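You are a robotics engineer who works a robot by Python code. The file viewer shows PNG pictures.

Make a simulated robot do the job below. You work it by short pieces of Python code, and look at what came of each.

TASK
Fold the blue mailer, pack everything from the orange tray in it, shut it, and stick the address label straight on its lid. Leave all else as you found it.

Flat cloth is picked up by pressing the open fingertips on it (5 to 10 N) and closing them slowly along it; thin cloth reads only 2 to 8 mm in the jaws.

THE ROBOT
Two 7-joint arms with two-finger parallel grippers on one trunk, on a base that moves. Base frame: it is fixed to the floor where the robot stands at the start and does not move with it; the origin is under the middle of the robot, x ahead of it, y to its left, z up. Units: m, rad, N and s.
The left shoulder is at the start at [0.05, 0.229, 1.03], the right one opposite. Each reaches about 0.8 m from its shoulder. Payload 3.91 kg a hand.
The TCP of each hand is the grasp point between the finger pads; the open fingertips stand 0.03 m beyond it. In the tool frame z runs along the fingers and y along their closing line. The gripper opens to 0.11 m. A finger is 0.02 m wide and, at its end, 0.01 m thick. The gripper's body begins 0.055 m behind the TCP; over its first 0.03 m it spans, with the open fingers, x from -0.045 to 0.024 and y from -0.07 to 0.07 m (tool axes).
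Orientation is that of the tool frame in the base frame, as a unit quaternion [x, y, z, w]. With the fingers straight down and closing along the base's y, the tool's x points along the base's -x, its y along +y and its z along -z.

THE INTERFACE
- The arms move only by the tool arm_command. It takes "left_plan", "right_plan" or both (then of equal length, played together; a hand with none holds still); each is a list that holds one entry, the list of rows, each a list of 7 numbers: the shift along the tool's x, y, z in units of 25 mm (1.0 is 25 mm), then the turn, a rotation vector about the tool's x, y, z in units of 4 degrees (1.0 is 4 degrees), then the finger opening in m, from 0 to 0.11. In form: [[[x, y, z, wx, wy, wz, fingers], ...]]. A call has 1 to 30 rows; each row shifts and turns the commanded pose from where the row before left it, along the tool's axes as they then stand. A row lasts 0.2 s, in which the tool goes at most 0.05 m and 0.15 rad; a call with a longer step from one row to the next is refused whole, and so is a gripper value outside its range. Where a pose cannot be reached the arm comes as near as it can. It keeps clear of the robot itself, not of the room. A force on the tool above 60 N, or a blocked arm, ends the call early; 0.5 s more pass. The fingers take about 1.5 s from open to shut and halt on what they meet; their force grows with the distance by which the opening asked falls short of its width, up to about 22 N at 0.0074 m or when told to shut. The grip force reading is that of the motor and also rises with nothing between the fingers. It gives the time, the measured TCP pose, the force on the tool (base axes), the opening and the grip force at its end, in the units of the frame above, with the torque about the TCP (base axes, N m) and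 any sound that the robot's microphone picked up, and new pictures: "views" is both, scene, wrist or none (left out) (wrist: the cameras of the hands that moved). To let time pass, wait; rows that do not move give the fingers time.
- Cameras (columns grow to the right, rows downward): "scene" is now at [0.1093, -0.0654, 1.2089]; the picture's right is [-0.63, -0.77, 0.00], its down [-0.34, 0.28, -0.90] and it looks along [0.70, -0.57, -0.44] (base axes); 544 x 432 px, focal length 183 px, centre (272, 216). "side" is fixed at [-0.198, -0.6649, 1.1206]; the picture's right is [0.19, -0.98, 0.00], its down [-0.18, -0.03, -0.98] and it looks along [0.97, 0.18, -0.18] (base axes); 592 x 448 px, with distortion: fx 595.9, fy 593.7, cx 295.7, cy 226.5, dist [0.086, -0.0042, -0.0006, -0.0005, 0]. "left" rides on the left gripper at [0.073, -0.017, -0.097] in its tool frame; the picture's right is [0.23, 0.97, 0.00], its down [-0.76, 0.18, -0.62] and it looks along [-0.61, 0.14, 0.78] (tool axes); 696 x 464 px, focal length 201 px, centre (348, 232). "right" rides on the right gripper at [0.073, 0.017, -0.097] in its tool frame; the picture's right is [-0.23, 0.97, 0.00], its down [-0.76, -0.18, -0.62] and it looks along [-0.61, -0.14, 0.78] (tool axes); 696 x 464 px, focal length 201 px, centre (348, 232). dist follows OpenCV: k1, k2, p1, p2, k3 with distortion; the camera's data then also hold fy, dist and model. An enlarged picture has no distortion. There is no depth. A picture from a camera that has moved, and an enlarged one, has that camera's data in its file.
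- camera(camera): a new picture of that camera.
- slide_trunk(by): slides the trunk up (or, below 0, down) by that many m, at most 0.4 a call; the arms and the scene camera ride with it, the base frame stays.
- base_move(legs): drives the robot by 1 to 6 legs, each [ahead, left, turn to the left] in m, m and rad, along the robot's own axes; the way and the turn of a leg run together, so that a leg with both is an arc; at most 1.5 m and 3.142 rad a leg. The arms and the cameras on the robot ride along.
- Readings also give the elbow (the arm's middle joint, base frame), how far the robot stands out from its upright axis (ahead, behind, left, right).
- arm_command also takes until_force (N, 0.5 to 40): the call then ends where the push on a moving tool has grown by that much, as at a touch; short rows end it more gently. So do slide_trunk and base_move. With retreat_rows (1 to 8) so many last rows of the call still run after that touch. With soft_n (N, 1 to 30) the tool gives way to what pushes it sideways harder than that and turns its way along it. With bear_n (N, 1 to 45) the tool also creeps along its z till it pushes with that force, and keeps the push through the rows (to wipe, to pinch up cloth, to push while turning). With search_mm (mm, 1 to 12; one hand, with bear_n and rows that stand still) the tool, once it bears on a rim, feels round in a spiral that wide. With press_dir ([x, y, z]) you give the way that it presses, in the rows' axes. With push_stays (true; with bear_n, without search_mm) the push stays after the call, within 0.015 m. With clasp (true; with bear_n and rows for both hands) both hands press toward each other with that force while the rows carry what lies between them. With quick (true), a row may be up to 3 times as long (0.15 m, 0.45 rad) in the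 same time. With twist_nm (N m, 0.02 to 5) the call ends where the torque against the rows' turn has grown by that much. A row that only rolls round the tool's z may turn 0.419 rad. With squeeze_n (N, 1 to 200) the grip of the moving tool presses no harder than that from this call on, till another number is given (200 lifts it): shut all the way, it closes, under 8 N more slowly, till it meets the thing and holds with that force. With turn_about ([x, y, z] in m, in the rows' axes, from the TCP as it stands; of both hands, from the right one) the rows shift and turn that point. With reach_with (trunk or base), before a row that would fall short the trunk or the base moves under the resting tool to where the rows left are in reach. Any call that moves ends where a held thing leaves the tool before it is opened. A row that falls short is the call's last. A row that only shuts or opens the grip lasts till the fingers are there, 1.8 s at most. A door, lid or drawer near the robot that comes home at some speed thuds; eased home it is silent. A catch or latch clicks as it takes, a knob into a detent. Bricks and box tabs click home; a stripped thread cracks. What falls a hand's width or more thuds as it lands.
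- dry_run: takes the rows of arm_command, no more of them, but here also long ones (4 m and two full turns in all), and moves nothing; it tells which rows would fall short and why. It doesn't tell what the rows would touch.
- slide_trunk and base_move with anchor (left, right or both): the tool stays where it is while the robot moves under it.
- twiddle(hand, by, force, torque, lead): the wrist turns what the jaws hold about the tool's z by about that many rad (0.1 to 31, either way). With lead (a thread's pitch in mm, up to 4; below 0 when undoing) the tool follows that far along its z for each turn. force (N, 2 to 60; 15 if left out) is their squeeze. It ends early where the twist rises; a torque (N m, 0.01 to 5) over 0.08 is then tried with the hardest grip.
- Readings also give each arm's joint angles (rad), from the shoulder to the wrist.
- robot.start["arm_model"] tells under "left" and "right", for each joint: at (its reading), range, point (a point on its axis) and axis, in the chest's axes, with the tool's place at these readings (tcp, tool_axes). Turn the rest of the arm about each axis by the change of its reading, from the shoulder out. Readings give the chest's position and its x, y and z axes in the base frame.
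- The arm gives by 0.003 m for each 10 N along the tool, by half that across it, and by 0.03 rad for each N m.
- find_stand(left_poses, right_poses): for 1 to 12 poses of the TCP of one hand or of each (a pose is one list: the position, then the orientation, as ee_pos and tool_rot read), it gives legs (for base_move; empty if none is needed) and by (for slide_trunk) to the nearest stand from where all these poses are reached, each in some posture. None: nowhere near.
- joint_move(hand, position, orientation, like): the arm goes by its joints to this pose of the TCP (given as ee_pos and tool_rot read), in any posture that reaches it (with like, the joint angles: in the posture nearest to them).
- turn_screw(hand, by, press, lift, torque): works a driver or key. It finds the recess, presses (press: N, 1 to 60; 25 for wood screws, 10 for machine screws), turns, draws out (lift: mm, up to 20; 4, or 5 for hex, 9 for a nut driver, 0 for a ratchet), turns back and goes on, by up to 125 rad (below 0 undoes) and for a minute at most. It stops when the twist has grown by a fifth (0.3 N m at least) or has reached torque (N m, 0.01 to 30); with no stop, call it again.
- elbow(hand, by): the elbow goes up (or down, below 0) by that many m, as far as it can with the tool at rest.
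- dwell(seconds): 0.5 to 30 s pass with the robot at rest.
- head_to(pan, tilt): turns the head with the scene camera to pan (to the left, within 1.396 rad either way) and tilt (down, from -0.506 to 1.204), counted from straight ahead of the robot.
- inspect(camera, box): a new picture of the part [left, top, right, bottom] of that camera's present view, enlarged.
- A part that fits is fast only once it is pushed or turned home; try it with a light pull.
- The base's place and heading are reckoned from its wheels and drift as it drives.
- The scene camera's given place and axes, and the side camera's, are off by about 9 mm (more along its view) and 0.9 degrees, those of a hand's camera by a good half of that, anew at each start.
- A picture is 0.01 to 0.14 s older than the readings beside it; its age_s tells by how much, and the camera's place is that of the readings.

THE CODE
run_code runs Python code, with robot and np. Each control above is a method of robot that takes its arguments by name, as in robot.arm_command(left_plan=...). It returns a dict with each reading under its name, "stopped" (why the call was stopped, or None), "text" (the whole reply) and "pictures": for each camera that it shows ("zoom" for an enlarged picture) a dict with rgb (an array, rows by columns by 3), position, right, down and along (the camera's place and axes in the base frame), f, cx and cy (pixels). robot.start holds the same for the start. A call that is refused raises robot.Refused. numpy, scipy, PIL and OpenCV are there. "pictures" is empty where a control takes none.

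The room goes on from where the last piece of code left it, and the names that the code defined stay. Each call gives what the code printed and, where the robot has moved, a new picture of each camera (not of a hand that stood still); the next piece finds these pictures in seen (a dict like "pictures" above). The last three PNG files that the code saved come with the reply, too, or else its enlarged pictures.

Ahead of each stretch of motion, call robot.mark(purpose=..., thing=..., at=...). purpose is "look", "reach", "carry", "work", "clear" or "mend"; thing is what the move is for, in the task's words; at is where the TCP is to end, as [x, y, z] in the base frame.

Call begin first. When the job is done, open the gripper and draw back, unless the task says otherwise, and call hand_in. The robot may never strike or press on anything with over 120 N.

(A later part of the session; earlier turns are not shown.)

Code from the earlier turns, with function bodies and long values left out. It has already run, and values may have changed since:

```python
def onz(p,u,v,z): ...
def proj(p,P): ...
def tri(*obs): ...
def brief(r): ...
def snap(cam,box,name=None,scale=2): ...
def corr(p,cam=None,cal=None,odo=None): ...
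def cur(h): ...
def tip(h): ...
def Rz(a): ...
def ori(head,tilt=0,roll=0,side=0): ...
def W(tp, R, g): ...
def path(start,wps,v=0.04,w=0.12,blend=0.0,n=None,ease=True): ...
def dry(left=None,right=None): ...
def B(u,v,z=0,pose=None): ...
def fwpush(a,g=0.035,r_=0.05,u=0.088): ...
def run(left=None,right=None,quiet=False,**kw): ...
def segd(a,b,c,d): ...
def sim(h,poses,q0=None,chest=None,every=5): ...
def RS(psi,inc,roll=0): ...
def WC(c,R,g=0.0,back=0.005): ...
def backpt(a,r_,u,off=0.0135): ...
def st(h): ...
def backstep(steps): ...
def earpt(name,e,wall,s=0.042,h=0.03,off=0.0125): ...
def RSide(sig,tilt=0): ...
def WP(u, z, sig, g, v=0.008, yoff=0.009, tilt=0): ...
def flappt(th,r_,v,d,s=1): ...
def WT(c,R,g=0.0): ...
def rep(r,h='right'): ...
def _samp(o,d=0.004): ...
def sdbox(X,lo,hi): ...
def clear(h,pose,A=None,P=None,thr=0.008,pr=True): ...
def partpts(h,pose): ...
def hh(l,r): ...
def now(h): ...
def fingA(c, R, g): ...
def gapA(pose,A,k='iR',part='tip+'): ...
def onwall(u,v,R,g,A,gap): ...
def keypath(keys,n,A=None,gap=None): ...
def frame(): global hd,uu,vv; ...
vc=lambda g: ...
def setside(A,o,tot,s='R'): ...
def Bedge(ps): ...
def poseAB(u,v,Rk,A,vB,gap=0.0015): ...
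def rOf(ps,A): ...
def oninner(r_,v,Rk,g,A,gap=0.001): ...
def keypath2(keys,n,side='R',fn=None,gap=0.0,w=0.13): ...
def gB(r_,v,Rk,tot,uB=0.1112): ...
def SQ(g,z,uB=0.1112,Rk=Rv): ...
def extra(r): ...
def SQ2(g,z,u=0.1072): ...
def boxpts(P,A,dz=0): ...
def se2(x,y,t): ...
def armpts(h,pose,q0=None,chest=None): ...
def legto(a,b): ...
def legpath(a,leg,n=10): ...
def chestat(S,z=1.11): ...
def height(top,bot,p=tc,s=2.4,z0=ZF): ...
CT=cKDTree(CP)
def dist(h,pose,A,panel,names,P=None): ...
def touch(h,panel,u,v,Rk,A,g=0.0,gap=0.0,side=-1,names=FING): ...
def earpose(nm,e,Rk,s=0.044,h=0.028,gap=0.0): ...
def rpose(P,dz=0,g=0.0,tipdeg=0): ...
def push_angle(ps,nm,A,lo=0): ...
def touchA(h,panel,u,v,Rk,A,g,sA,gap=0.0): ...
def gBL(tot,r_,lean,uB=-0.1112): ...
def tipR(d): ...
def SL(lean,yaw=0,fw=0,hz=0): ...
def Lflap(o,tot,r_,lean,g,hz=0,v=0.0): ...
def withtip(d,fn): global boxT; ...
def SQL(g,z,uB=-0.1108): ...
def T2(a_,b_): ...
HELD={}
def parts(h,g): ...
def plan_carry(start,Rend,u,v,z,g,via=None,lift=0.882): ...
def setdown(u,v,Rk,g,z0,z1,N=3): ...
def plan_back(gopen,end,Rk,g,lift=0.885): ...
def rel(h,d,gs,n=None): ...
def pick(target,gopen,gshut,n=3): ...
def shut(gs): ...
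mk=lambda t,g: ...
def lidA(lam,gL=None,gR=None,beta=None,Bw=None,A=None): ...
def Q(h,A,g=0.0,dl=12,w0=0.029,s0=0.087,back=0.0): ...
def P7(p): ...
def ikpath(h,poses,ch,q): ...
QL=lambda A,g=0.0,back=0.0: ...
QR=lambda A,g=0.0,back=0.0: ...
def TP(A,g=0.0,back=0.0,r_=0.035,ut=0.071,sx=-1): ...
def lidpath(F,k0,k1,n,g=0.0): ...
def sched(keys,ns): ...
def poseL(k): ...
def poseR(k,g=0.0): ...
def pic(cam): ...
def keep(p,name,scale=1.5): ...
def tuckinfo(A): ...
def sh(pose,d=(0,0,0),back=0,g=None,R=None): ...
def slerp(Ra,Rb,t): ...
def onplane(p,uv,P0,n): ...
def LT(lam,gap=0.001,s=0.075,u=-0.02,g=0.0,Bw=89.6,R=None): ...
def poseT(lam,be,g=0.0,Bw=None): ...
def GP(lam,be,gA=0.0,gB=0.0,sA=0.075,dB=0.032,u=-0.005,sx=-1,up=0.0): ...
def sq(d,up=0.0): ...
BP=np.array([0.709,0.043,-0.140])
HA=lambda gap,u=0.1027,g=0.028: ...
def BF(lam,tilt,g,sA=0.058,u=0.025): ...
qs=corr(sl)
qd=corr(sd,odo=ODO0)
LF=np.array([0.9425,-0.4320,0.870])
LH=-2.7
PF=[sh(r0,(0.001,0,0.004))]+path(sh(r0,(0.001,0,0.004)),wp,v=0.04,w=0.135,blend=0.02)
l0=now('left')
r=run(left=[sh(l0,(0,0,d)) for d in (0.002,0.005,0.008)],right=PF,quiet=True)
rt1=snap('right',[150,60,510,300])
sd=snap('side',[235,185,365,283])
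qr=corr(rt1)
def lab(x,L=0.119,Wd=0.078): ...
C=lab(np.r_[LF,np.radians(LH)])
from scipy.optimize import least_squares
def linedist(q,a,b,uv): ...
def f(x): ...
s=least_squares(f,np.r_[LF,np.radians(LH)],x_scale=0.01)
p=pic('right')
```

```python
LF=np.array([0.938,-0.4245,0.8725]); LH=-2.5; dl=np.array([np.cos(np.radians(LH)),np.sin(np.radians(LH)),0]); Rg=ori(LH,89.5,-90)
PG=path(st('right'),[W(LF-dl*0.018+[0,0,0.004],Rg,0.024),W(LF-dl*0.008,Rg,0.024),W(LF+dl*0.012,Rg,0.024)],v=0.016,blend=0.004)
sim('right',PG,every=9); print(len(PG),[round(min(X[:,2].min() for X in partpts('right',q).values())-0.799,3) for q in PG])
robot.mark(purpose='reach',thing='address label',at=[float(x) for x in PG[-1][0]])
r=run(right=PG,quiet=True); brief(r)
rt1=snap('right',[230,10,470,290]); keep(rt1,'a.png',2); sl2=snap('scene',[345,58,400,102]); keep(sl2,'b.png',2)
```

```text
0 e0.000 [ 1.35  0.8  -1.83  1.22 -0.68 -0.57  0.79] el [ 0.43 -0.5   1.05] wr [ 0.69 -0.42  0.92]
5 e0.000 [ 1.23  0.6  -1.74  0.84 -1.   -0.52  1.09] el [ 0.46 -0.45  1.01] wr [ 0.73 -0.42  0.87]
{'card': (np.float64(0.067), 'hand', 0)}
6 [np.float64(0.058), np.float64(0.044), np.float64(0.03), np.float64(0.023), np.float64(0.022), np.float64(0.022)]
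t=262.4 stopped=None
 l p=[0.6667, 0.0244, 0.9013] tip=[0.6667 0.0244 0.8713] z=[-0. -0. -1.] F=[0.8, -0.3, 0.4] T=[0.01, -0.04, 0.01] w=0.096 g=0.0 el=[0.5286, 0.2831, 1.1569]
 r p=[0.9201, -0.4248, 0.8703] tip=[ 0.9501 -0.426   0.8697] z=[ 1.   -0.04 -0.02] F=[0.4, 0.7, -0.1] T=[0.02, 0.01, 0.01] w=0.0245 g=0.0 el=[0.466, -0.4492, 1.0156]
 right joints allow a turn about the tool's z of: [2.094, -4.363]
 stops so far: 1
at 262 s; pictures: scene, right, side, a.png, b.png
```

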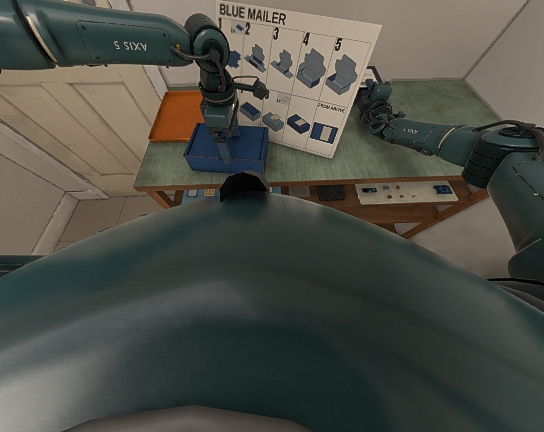

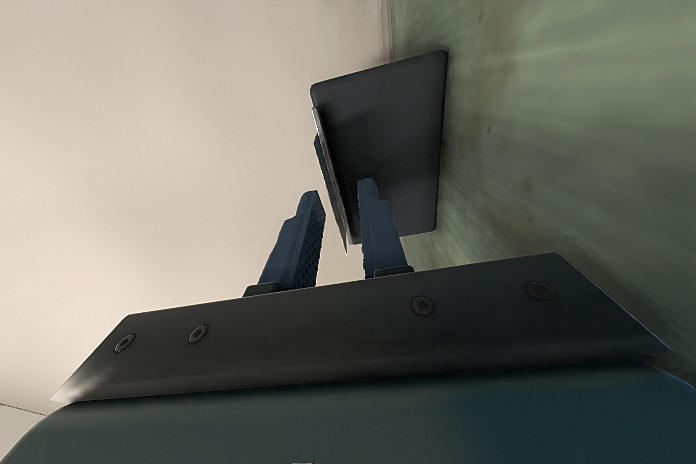

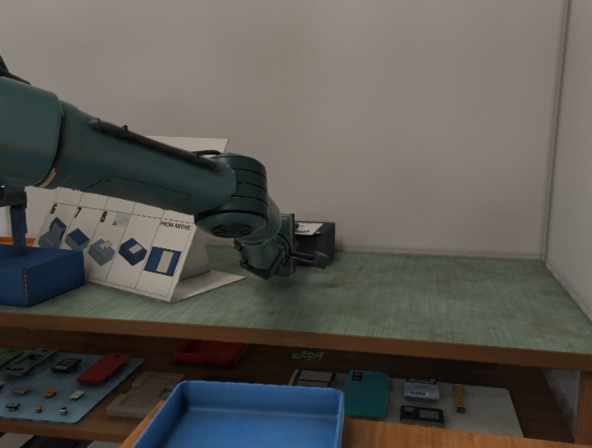

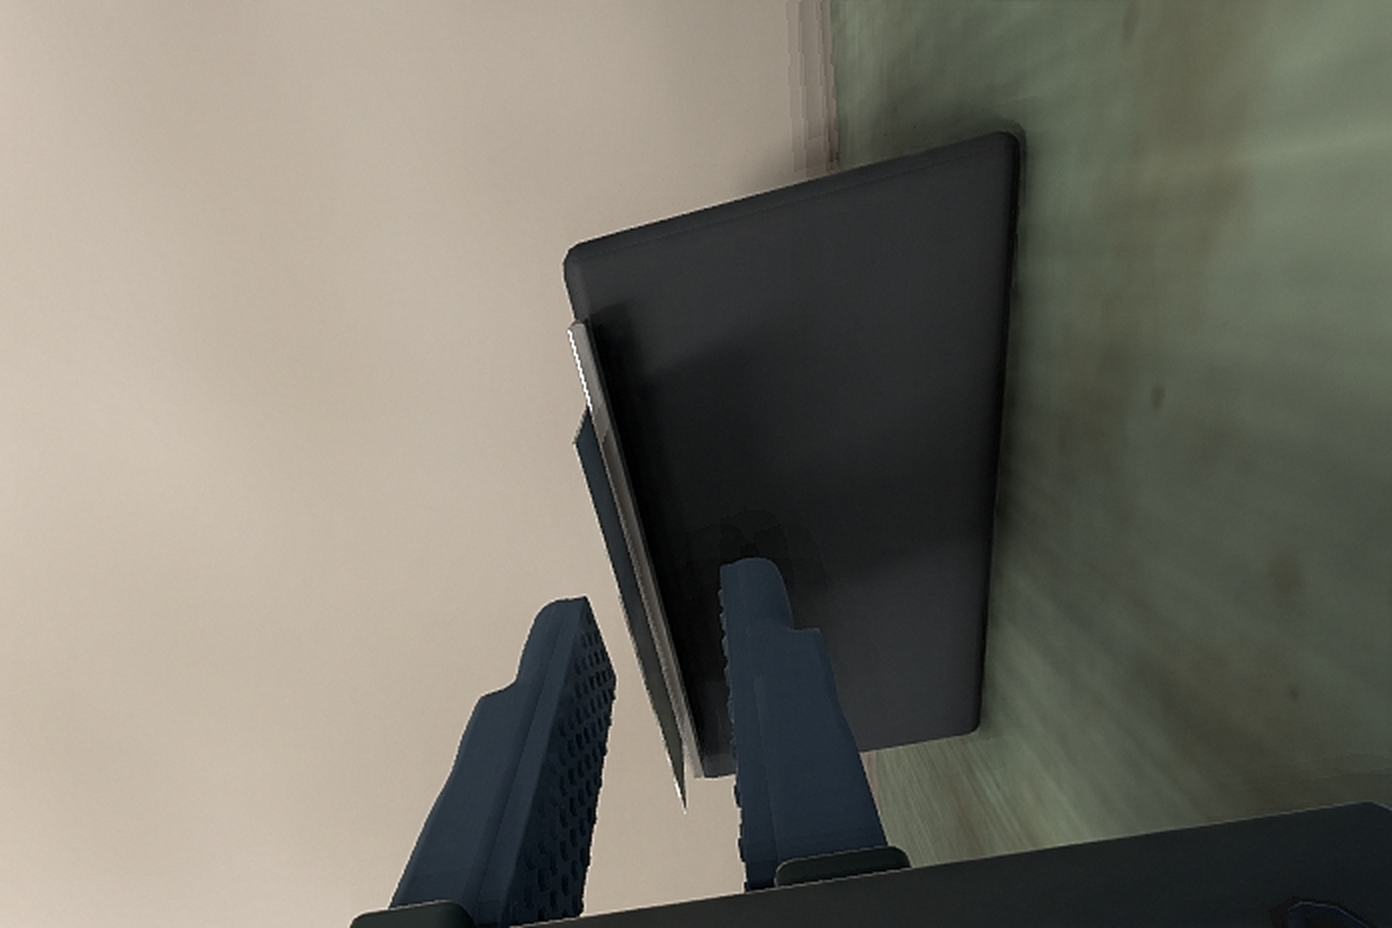

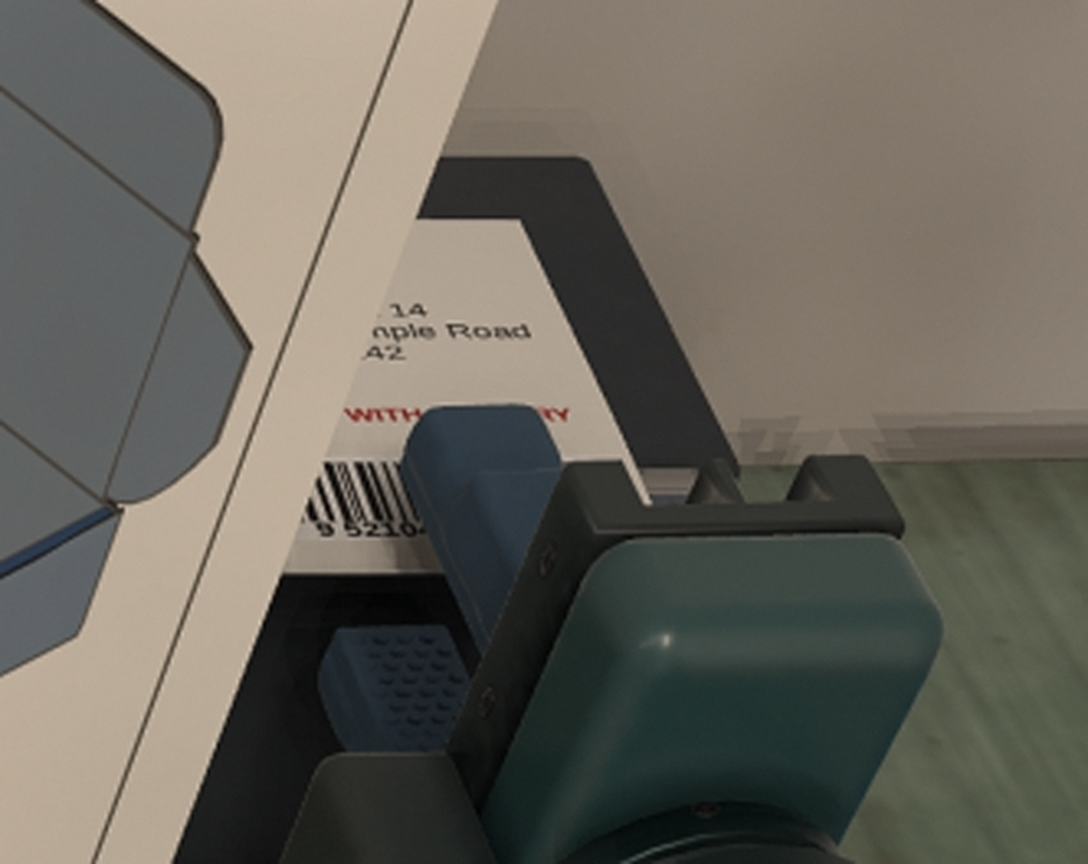

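```python
qr2=corr(rt1); qs2=corr(sl2)
print('FR',tri((qr,880/2,251/2),(qr2,574/2,442/2)),'bar',tri((qr,846/2,155/2),(qr2,570/2,328/2)))
def f(x):
    C=lab(x,Wd=x[4],L=x[5]); return np.r_[proj(qr,C['FR'])[0]-[440,125.5],proj(qr,C['BR'])[0]-[399.5,92],linedist(qr,C['FR'],C['FL'],(454,268)),proj(qr2,C['FR'])[0]-[287,221],proj(qr2,C['FL'])[0]-[343,406],(x[3]-np.radians(-2.7))*200,(x[4]-0.0775)*1000,(x[5]-0.118)*1000]
s=least_squares(f,np.r_[LF,np.radians(LH),0.078,0.119],x_scale=0.01); print(s.x,np.degrees(s.x[3]),f(s.x).round(1))
p,R=cur('right'); print('front centre in tool',R.T@(s.x[:3]-p))
# scene: lower finger's tip edge against the label's front edge
for nm,yy in (('lower',0.01225),):
    for xx in (-0.01,0.01): print(nm,xx,proj(qs2,p+R@[xx,yy,0.03])[0]*2)
C=lab(s.x,Wd=s.x[4],L=s.x[5]); print({k:(proj(qs2,v)[0]*2).round() for k,v in C.items()})
```

```text
FR (array([ 0.9322, -0.4642,  0.8732]), [0.0004, 0.0004]) bar (array([ 0.9569, -0.477 ,  0.8733]), [0.0, 0.0])
[ 0.9351 -0.4254  0.8732 -0.0364  0.077   0.1178] -2.084832663292766 [-1.1 -0.7  1.  -2.1 -0.8  1.3  1.4 -0.4  0.4  2.1 -0.5 -0.2]
front centre in tool [ 0.0001 -0.0033  0.015 ]
lower -0.01 [347.9861 631.3424]
lower 0.01 [459.4519 628.7307]
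{'FL': array([244., 583.]), 'FR': array([682., 581.]), 'BL': array([109., 228.]), 'BR': array([514., 227.])}
at 262 s; pictures: none, as the robot has not moved
```

```python
r0=now('right'); g0=(r0[0]+[0.001,0,0.0035],Rg,0.0)
robot.mark(purpose='reach',thing='address label',at=[float(x) for x in g0[0]])
r=run(right=[(g0[0],Rg,g) for g in (0.014,0.004,0.0,0.0)],quiet=True); brief(r)
rt2=snap('right',[230,10,470,290])
PP_=[(g0[0]-dl*a+[0,0,b],ori(LH,89.5+t,-90),0.0) for a,b,t in ((0.002,0.002,0),(0.006,0.006,0),(0.014,0.013,0),(0.03,0.024,0),(0.05,0.034,0))]
robot.mark(purpose='carry',thing='address label',at=[float(x) for x in PP_[-1][0]])
r=run(right=PP_,quiet=True,until_force=8); brief(r)
rt1=snap('right',[200,10,500,290]); keep(rt1,'a.png',2); sl2=snap('scene',[335,50,410,110]); keep(sl2,'b.png',2); sd=snap('side',[235,185,365,283]); keep(sd,'c.png',2)
```

```text
t=263.5 stopped=None
 l p=[0.6666, 0.0245, 0.9013] tip=[0.6666 0.0245 0.8713] z=[-0. -0. -1.] F=[-0.3, 0.2, -0.1] T=[0.02, 0.02, -0.03] w=0.096 g=0.0 el=[0.5286, 0.2831, 1.1569]
 r p=[0.9211, -0.4253, 0.8749] tip=[ 0.9511 -0.4266  0.8749] z=[ 1.   -0.04  0.  ] F=[-0.3, 1.1, 1.3] T=[0.01, -0.06, -0.07] w=0.0002 g=22.1 el=[0.4669, -0.4461, 1.011]
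 left_mean force: [0.28, 0.18, -0.08]
 right_mean force: [-0.17, -0.09, 1.03]
 right joints allow a turn about the tool's z of: [1.92, -4.363]
 stops so far: 1
t=264.6 stopped=stopped in row 3 (right hand): the force on the tool changed by as much as was asked; the commanded pose now lies on the row's line, as far along as the tool got
 l p=[0.6666, 0.0244, 0.9013] tip=[0.6666 0.0244 0.8713] z=[-0. -0. -1.] F=[1.1, 0.8, -1.0] T=[0.03, 0.0, -0.02] w=0.096 g=0.1 el=[0.5286, 0.2831, 1.1569]
 r p=[0.9193, -0.4251, 0.8751] tip=[ 0.9493 -0.4264  0.875 ] z=[ 1.   -0.04 -0.  ] F=[0.7, 0.4, -0.5] T=[-0.03, 0.0, 0.03] w=0.0002 g=22.4 el=[0.4641, -0.4498, 1.018]
 right joints allow a turn about the tool's z of: [2.094, -4.363]
 stops so far: 1
 stopped in row 3 (right hand): the force on the tool changed by as much as was asked; the commanded pose now lies on the row's line, as far along as the tool got
at 265 s; pictures: scene, right, side, a.png, b.png, c.png
```

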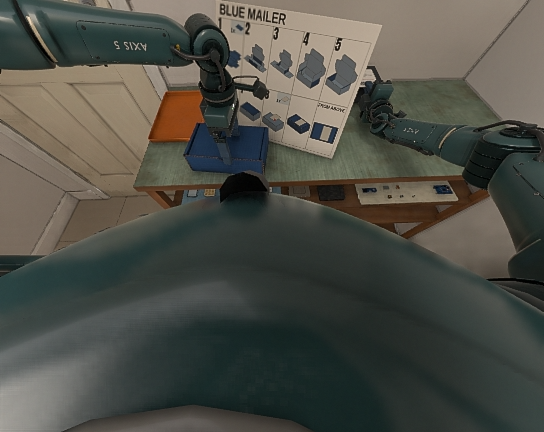

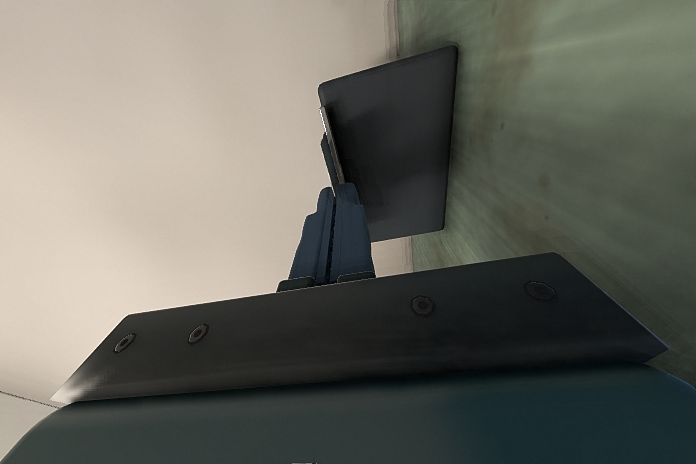

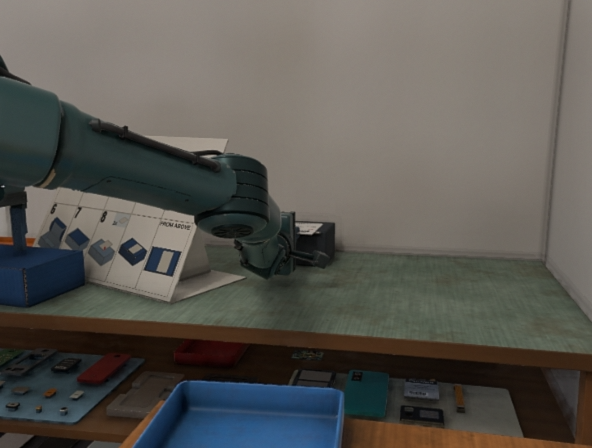

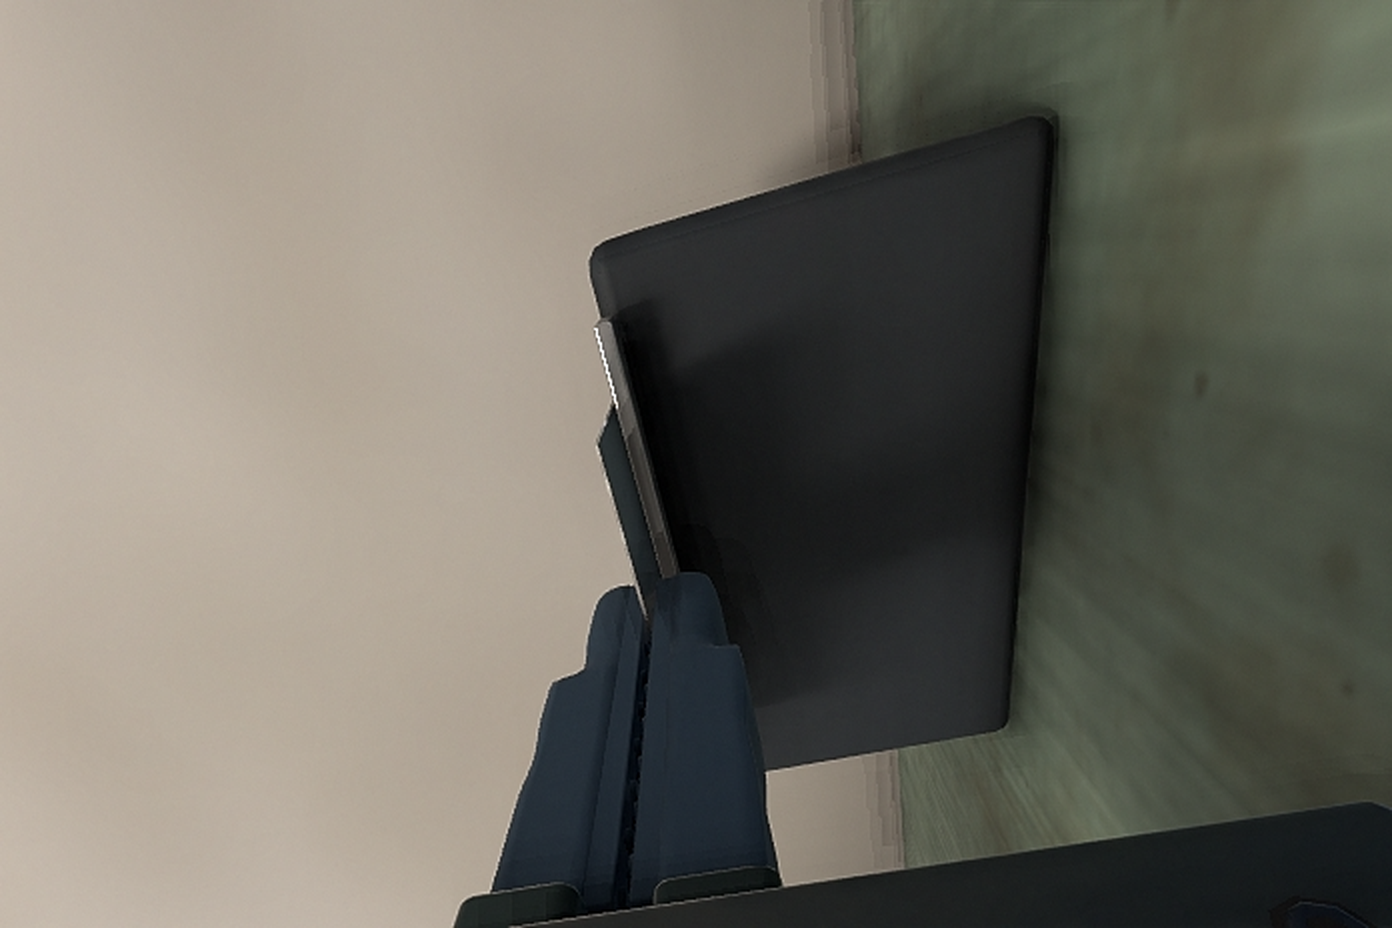

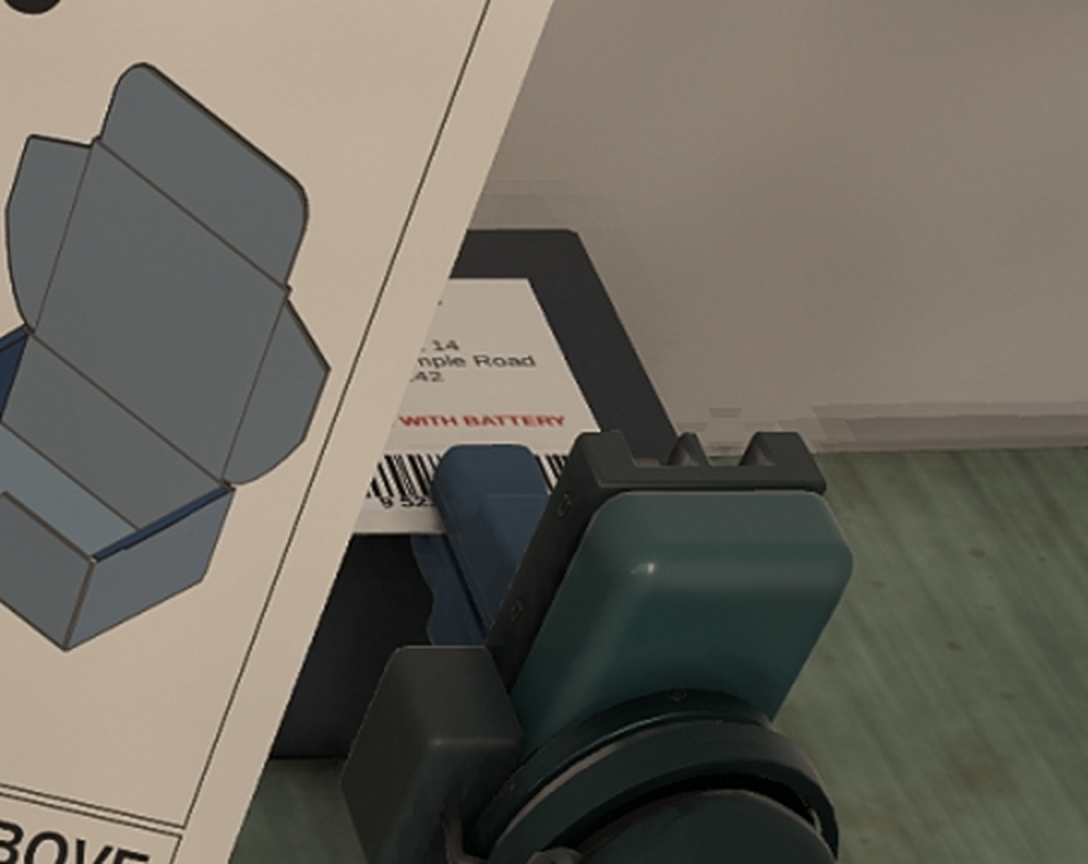

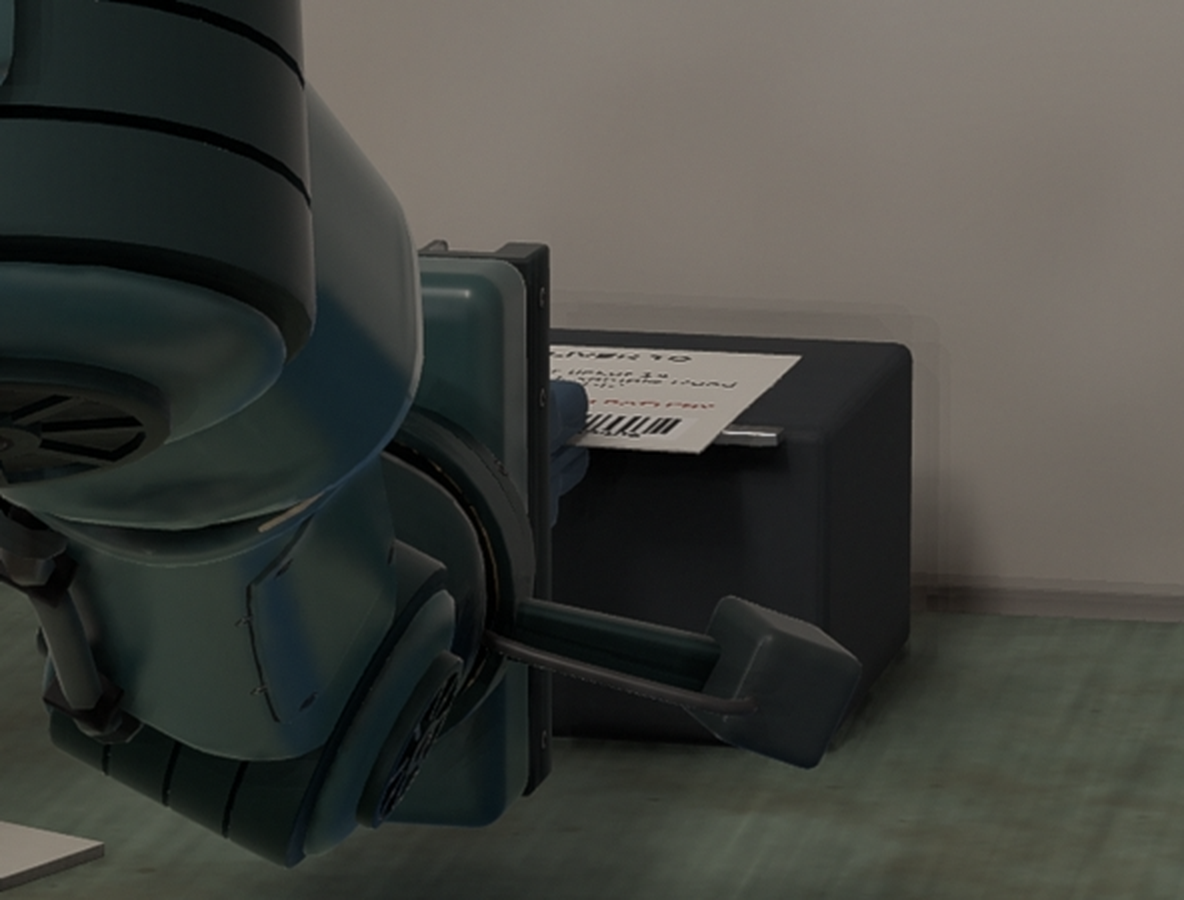

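```python
r0=now('right')
PP_=[(r0[0]-dl*a+[0,0,b],Rg,0.0) for a,b in ((0.003,0.002),(0.008,0.005),(0.016,0.010),(0.026,0.016))]
robot.mark(purpose='carry',thing='address label',at=[float(x) for x in PP_[-1][0]])
r=run(right=PP_,quiet=True,until_force=14); brief(r)
rt1=snap('right',[200,10,500,290]); keep(rt1,'a.png',2); sl2=snap('scene',[335,50,410,110]); keep(sl2,'b.png',2); sd=snap('side',[235,185,365,283]); keep(sd,'c.png',2)
```

```text
t=266.2 stopped=None
 l p=[0.6666, 0.0244, 0.9013] tip=[0.6666 0.0244 0.8713] z=[-0. -0. -1.] F=[0.9, -0.2, -0.1] T=[-0.01, -0.02, -0.02] w=0.096 g=0.1 el=[0.5286, 0.2831, 1.1569]
 r p=[0.8937, -0.4232, 0.8915] tip=[ 0.9237 -0.4244  0.8914] z=[ 1.   -0.04 -0.  ] F=[0.3, -0.9, -0.6] T=[0.0, -0.01, 0.0] w=0.0002 g=22.2 el=[0.444, -0.4837, 1.0254]
 right joints allow a turn about the tool's z of: [6.283, -4.189]
 stops so far: 1
at 266 s; pictures: scene, right, side, a.png, b.png, c.png
```

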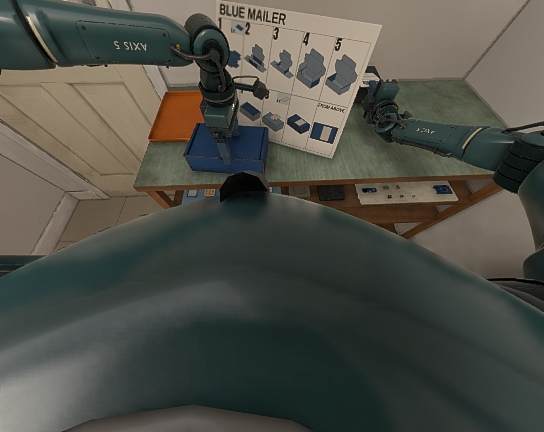

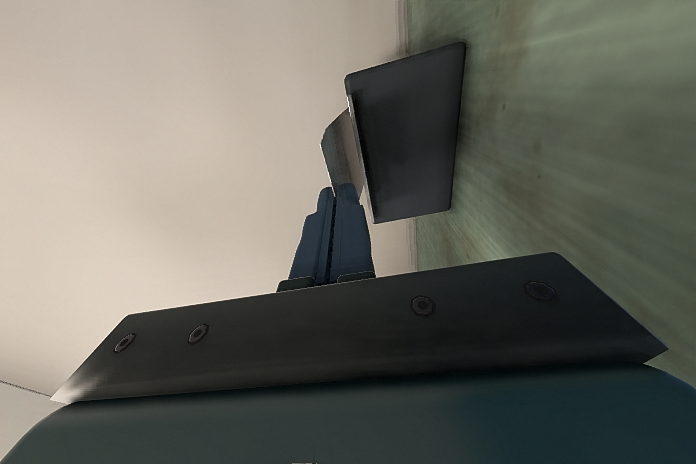

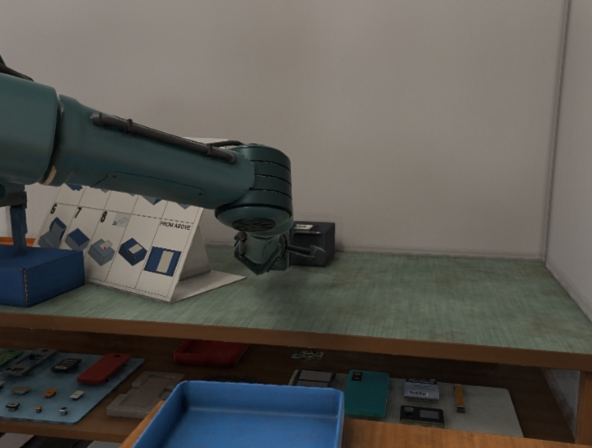

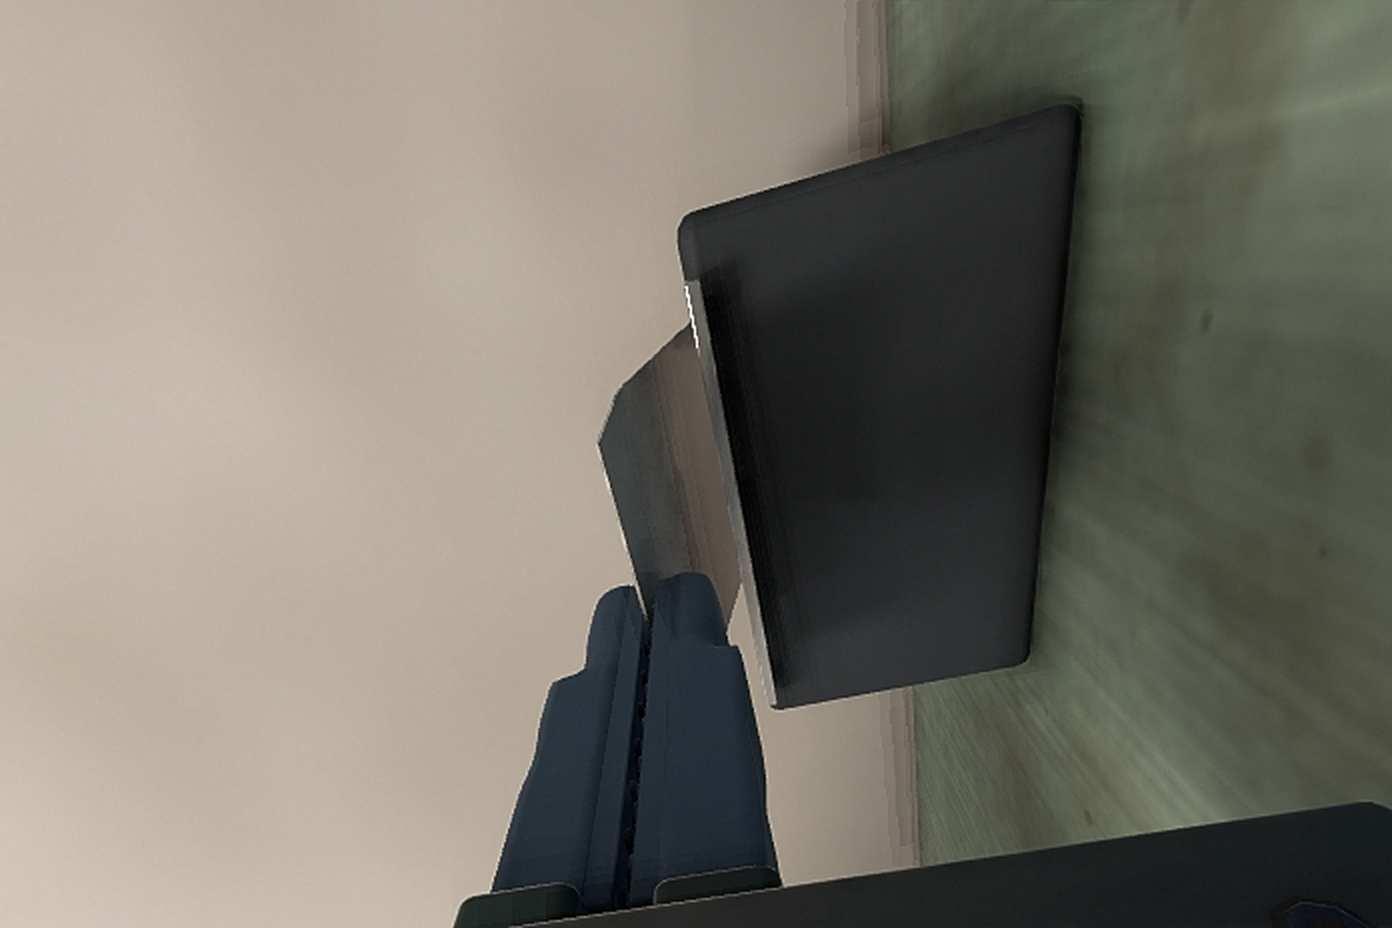

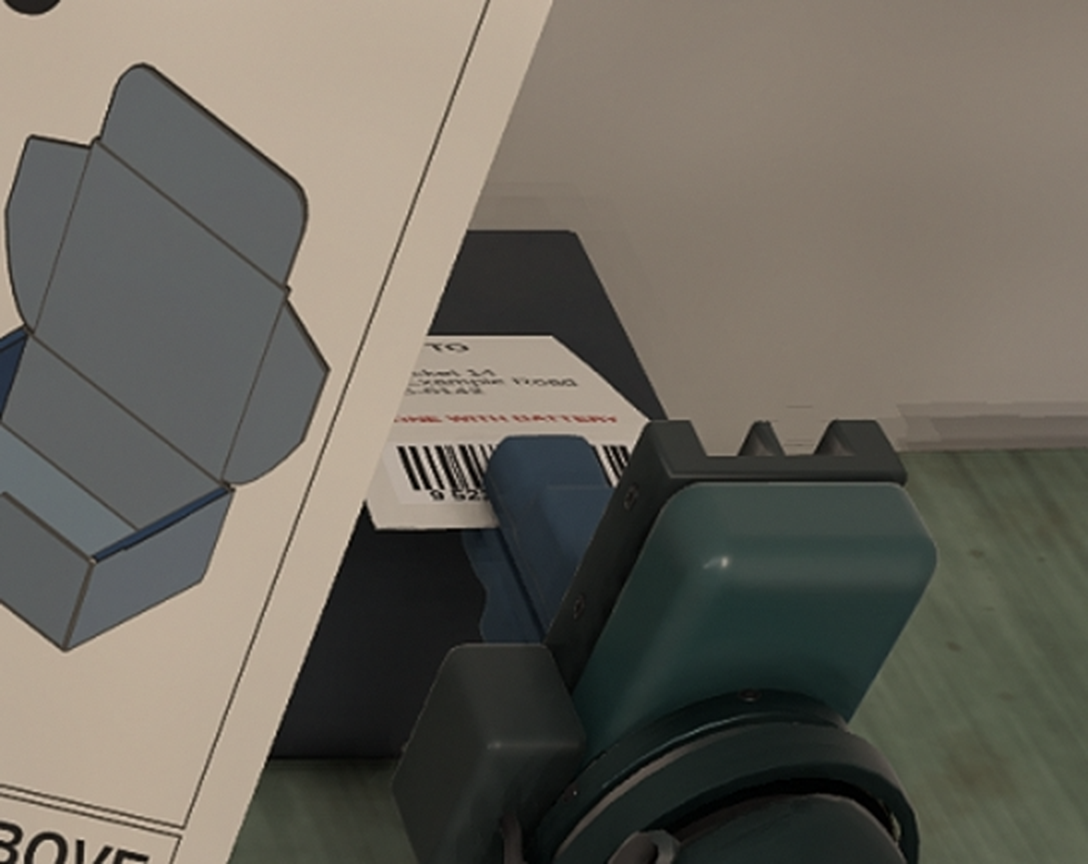

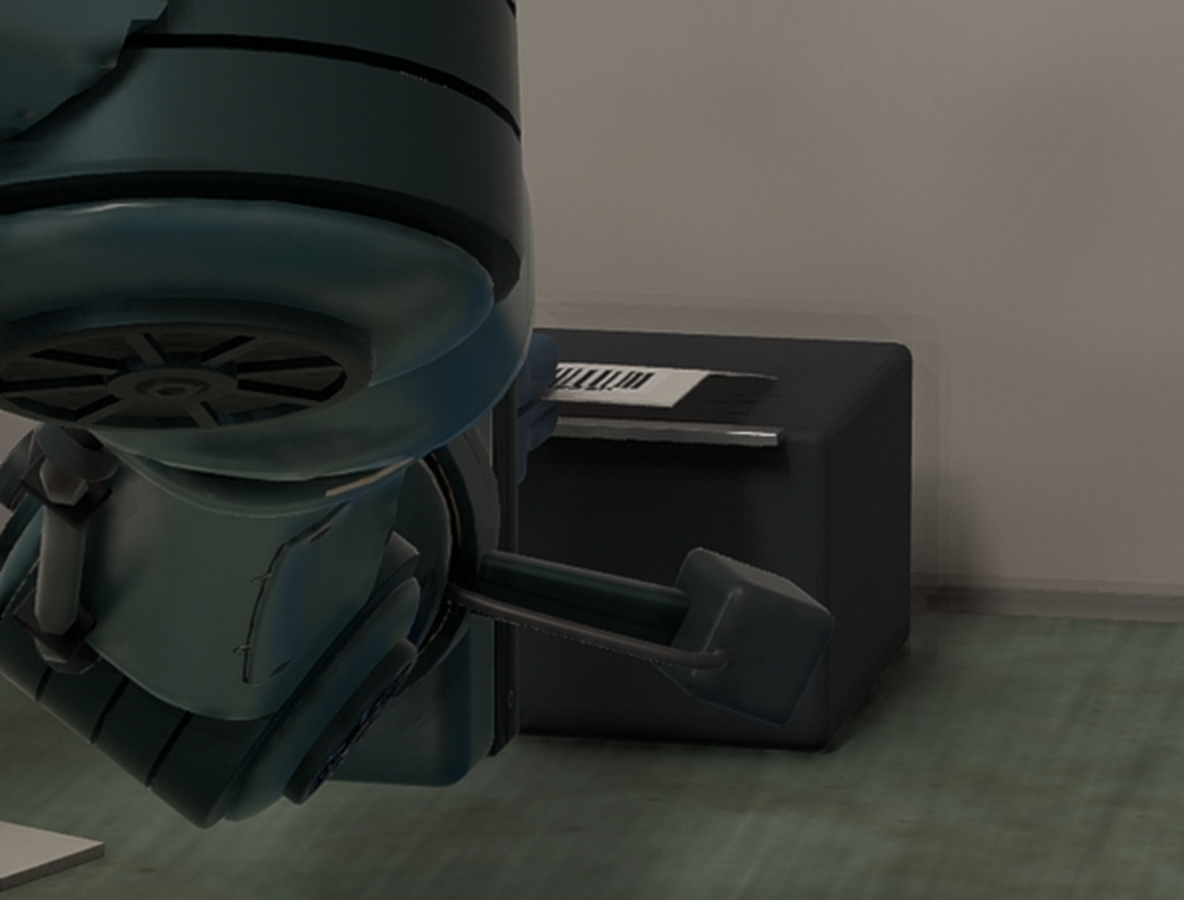

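```python
HELD['right']=((-0.04,-0.002,0.014),(0.04,0.09,0.135))
hb=np.degrees(BP[2]); r0=st('right')
wp=[W([0.885,-0.424,0.945],ori(0,89,-90),0),W([0.80,-0.425,0.975],ori(8,88,-90),0),W([0.665,-0.42,0.98],ori(28,86,-90),0),W([0.60,-0.33,0.98],ori(36,85,-90),0),W([0.595,-0.17,0.975],ori(26,85,-90),0),W([0.62,-0.03,0.965],ori(4,85,-90),0),W(B(0.02,-0.07,0.155),ori(hb,85,-90),0)]
PC=path(r0,wp,v=0.04,w=0.10,blend=0.04)
RLv=cur('left')[1]; RLv=BF(0,0,0.0)[1]
PL=path(st('left'),[W(B(0.02,-0.02,0.11),RLv,0.05),W(B(0.02,0.048,0.17),RLv,0.0)],v=0.025,blend=0.02)
for i,q in enumerate(PC):
    PP=partpts('right',q); print(i,(q[0]+0.03*q[1][:,2]).round(3),clear('right',q,pr=False),round(min(CT.query(X)[0].min() for X in PP.values()),3),hh(PL[min(i,len(PL)-1)],q)[0])
Rp=lambda t:ori(hb,t,-90)
sim('right',PC+[W(B(0.02,-0.045,0.075),Rp(85),0)],every=3); dry(right=PC+[W(B(0.02,-0.045,0.075),Rp(85),0)]); print(len(PL),min(CT.query(X)[0].min() for X in partpts('left',PL[-1]).values()))
```

```text
0 [ 0.912 -0.425  0.906] {} 0.07 0.309
1 [ 0.888 -0.424  0.934] {} 0.064 0.314
2 [ 0.857 -0.424  0.954] {} 0.063 0.315
3 [ 0.821 -0.425  0.967] {} 0.074 0.318
4 [ 0.785 -0.424  0.974] {} 0.068 0.322
5 [ 0.748 -0.423  0.977] {} 0.057 0.307
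6 [ 0.711 -0.422  0.978] {} 0.04 0.289
7 [ 0.676 -0.415  0.979] {} 0.016 0.278
8 [ 0.648 -0.394  0.98 ] {} 0.009 0.26
9 [ 0.624 -0.363  0.98 ] {} 0.007 0.234
10 [ 0.606 -0.329  0.98 ] {} 0.004 0.212
11 [ 0.599 -0.293  0.979] {} 0.011 0.19
12 [ 0.598 -0.256  0.978] {} 0.023 0.169
13 [ 0.597 -0.219  0.977] {} 0.036 0.154
14 [ 0.597 -0.182  0.975] {} 0.048 0.128
15 [ 0.6   -0.146  0.973] {} 0.055 0.098
16 [ 0.606 -0.111  0.971] {'item/oR': 6.0, 'item/sR': 6.0, 'item/iR': 6.3} 0.06 0.069
17 [ 0.612 -0.076  0.968] {'item/L': 5.2, 'item/dR': 5.2, 'item/oR': 3.5, 'item/sR': 3.5, 'item/iR': 3.8} 0.065 0.044
18 [ 0.619 -0.042  0.966] {'item/L': 2.2, 'item/dR': 2.2, 'item/oR': 1.0, 'item/sR': 1.0, 'item/iR': 1.2} 0.07 0.027
19 [ 0.626 -0.01   0.963] {'item/F': 6.1, 'item/L': -0.7, 'item/dR': 4.5, 'item/oR': 7.7, 'item/sR': 4.3, 'item/iR': 4.3} 0.075 0.021
20 [0.633 0.019 0.96 ] {'item/F': 3.8, 'item/L': -3.4, 'item/T': 7.5} 0.079 0.021
21 [0.637 0.033 0.958] {'item/F': 2.7, 'item/L': -4.6, 'item/T': 6.4} 0.081 0.022
0 e0.000 [ 1.28  0.79 -1.76  1.18 -0.81 -0.58  0.86] el [ 0.43 -0.5   1.04] wr [ 0.69 -0.42  0.91]
3 e0.000 [ 1.39  1.16 -1.76  1.68 -0.76 -0.5   0.71] el [ 0.35 -0.57  1.08] wr [ 0.6  -0.45  0.97]
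6 e0.000 [ 1.26  1.52 -1.64  1.94 -1.61 -0.29  1.46] el [ 0.24 -0.59  1.1 ] wr [ 0.51 -0.5   0.99]
9 e0.000 [ 1.22  1.7  -1.66  2.19 -2.13 -0.32  1.88] el [ 0.19 -0.59  1.11] wr [ 0.44 -0.48  1.  ]
12 e0.000 [ 1.25  1.53 -1.77  2.48 -0.87 -0.46  0.52] el [ 0.23 -0.59  1.09] wr [ 0.41 -0.37  1.  ]
13 e0.010 [ 1.07  1.37 -1.61  2.51 -0.64 -0.66  0.24] el [ 0.28 -0.59  1.07] wr [ 0.41 -0.33  0.99]
14 e0.024 [ 0.96  1.17 -1.52  2.51 -0.52 -0.89  0.04] el [ 0.32 -0.57  1.03] wr [ 0.41 -0.28  0.99]
15 e0.013 [ 0.86  0.93 -1.45  2.51 -0.48 -1.14 -0.13] el [ 0.36 -0.53  0.98] wr [ 0.4  -0.23  0.99]
18 e0.000 [ 0.8   0.24 -1.46  2.21 -0.63 -1.68 -0.33] el [ 0.44 -0.35  0.9 ] wr [ 0.4  -0.06  0.98]
21 e0.000 [ 0.71 -0.17 -1.4   1.75 -0.83 -1.79 -0.37] el [ 0.42 -0.22  0.88] wr [0.42 0.06 0.98]
22 e0.000 [ 0.64 -0.12 -1.45  1.57 -0.86 -1.64 -0.16] el [ 0.41 -0.24  0.86] wr [0.44 0.06 0.9 ]
{'card': (np.float64(0.064), 'hand', 2), 'cardtop': (np.float64(0.082), 'body', 1)}
right hand would fall short: row 14, 15, 16, 17, 18, 19, 20 (row 14: joint 4 at its end (1 is at the shoulder); short by 0.016 m and 0.017 rad; another posture of the arm reaches the last pose; with reach_with the robot looks for a place from which the rows are in reach)
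8 0.11799679649763152
at 266 s; pictures: scene, side
```

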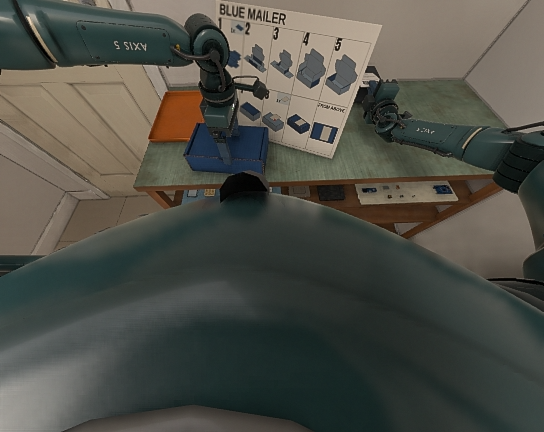

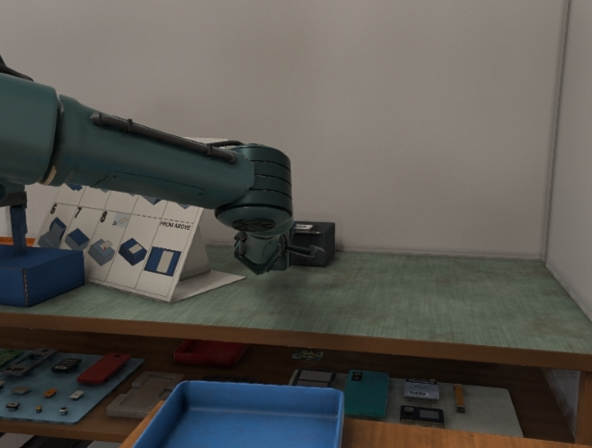

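```python
HELD.pop('right')
LP=np.array([[x,(s-0.03)*np.sin(t) if s>0.03 else 0,0.014+(0.03+(s-0.03)*np.cos(t) if s>0.03 else s)] for x in (-0.04,0,0.04) for s in np.linspace(0,0.12,9) for t in np.radians([10,30,50,70,90])])
wp=[W([0.885,-0.424,0.945],ori(0,89,-90),0),W([0.79,-0.43,0.985],ori(10,88,-90),0),W([0.655,-0.425,1.0],ori(32,86,-90),0),W([0.605,-0.32,1.0],ori(45,85,-90),0),W([0.625,-0.16,0.995],ori(36,85,-90),0),W([0.64,-0.03,0.98],ori(10,85,-90),0),W(B(0.02,-0.06,0.165),ori(hb,85,-90),0)]
PC=path(r0,wp,v=0.04,w=0.10,blend=0.04)
PL=path(st('left'),[W(B(0.02,-0.02,0.115),RLv,0.05),W(B(0.02,0.048,0.18),RLv,0.0)],v=0.025,blend=0.02)
for i,q in enumerate(PC):
    PP=partpts('right',q); X=LP@q[1].T+q[0]; print(i,(q[0]+0.03*q[1][:,2]).round(3),'label-card',round(CT.query(X)[0].min(),3),'low',X[:,2].min().round(3),round(min(CT.query(X)[0].min() for X in PP.values()),3),hh(PL[min(i,len(PL)-1)],q)[0])
sim('right',PC+[W(B(0.02,-0.045,0.075),Rp(85),0)],every=3); dry(right=PC+[W(B(0.02,-0.045,0.075),Rp(85),0)])
```

```text
0 [ 0.912 -0.425  0.907] label-card 0.173 low 0.817 0.07 0.309
1 [ 0.887 -0.425  0.936] label-card 0.139 low 0.846 0.064 0.315
2 [ 0.856 -0.426  0.957] label-card 0.106 low 0.867 0.065 0.318
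3 [ 0.82  -0.428  0.972] label-card 0.081 low 0.882 0.079 0.323
4 [ 0.784 -0.429  0.984] label-card 0.071 low 0.893 0.096 0.331
5 [ 0.75  -0.428  0.99 ] label-card 0.06 low 0.899 0.097 0.345
6 [ 0.715 -0.427  0.993] label-card 0.045 low 0.903 0.109 0.353
7 [ 0.681 -0.425  0.997] label-card 0.025 low 0.906 0.126 0.357
8 [ 0.653 -0.409  0.999] label-card 0.034 low 0.909 0.134 0.348
9 [ 0.632 -0.377  1.   ] label-card 0.034 low 0.909 0.132 0.326
10 [ 0.616 -0.339  1.   ] label-card 0.027 low 0.909 0.128 0.3
11 [ 0.609 -0.301  0.999] label-card 0.04 low 0.908 0.128 0.272
12 [ 0.612 -0.263  0.998] label-card 0.052 low 0.907 0.13 0.242
13 [ 0.617 -0.225  0.997] label-card 0.061 low 0.906 0.139 0.212
14 [ 0.622 -0.187  0.996] label-card 0.07 low 0.905 0.15 0.187
15 [ 0.626 -0.153  0.994] label-card 0.077 low 0.903 0.154 0.168
16 [ 0.63  -0.123  0.991] label-card 0.082 low 0.9 0.164 0.149
17 [ 0.633 -0.095  0.988] label-card 0.085 low 0.897 0.175 0.127
18 [ 0.636 -0.067  0.984] label-card 0.089 low 0.893 0.183 0.11
19 [ 0.639 -0.04   0.981] label-card 0.093 low 0.89 0.19 0.099
20 [ 0.642 -0.017  0.977] label-card 0.097 low 0.887 0.196 0.095
21 [0.644 0.003 0.974] label-card 0.1 low 0.883 0.202 0.095
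22 [0.646 0.022 0.97 ] label-card 0.105 low 0.879 0.207 0.095
23 [0.647 0.032 0.968] label-card 0.107 low 0.878 0.209 0.096
0 e0.000 [ 1.28  0.79 -1.76  1.18 -0.81 -0.58  0.86] el [ 0.43 -0.5   1.04] wr [ 0.69 -0.42  0.91]
3 e0.000 [ 1.39  1.18 -1.75  1.68 -0.78 -0.47  0.74] el [ 0.34 -0.57  1.08] wr [ 0.6  -0.45  0.98]
6 e0.000 [ 1.29  1.53 -1.62  1.92 -1.79 -0.25  1.66] el [ 0.24 -0.59  1.1 ] wr [ 0.51 -0.51  1.01]
9 e0.000 [ 1.14  1.7  -1.5   2.08 -2.6  -0.39  2.4 ] el [ 0.19 -0.59  1.12] wr [ 0.46 -0.51  1.02]
12 e0.000 [ 1.23  1.56 -1.59  2.34 -1.67 -0.18  1.41] el [ 0.23 -0.59  1.1 ] wr [ 0.45 -0.41  1.02]
15 e0.000 [ 1.34  1.1  -1.75  2.46 -0.41 -0.75  0.14] el [ 0.36 -0.56  1.07] wr [ 0.44 -0.27  1.01]
18 e0.000 [ 1.23  0.5  -1.69  2.33 -0.33 -1.5  -0.01] el [ 0.48 -0.43  1.01] wr [ 0.43 -0.13  1.  ]
21 e0.000 [ 1.09  0.04 -1.61  1.98 -0.42 -1.87 -0.11] el [ 0.5  -0.29  0.96] wr [0.42 0.   0.99]
24 e0.000 [ 0.75 -0.11 -1.54  1.57 -0.74 -1.72 -0.08] el [ 0.43 -0.24  0.88] wr [0.44 0.06 0.9 ]
{'card': (np.float64(0.065), 'hand', 1), 'cardtop': (np.float64(0.082), 'body', 1)}
every row is in reach
at 266 s; pictures: scene, side
```

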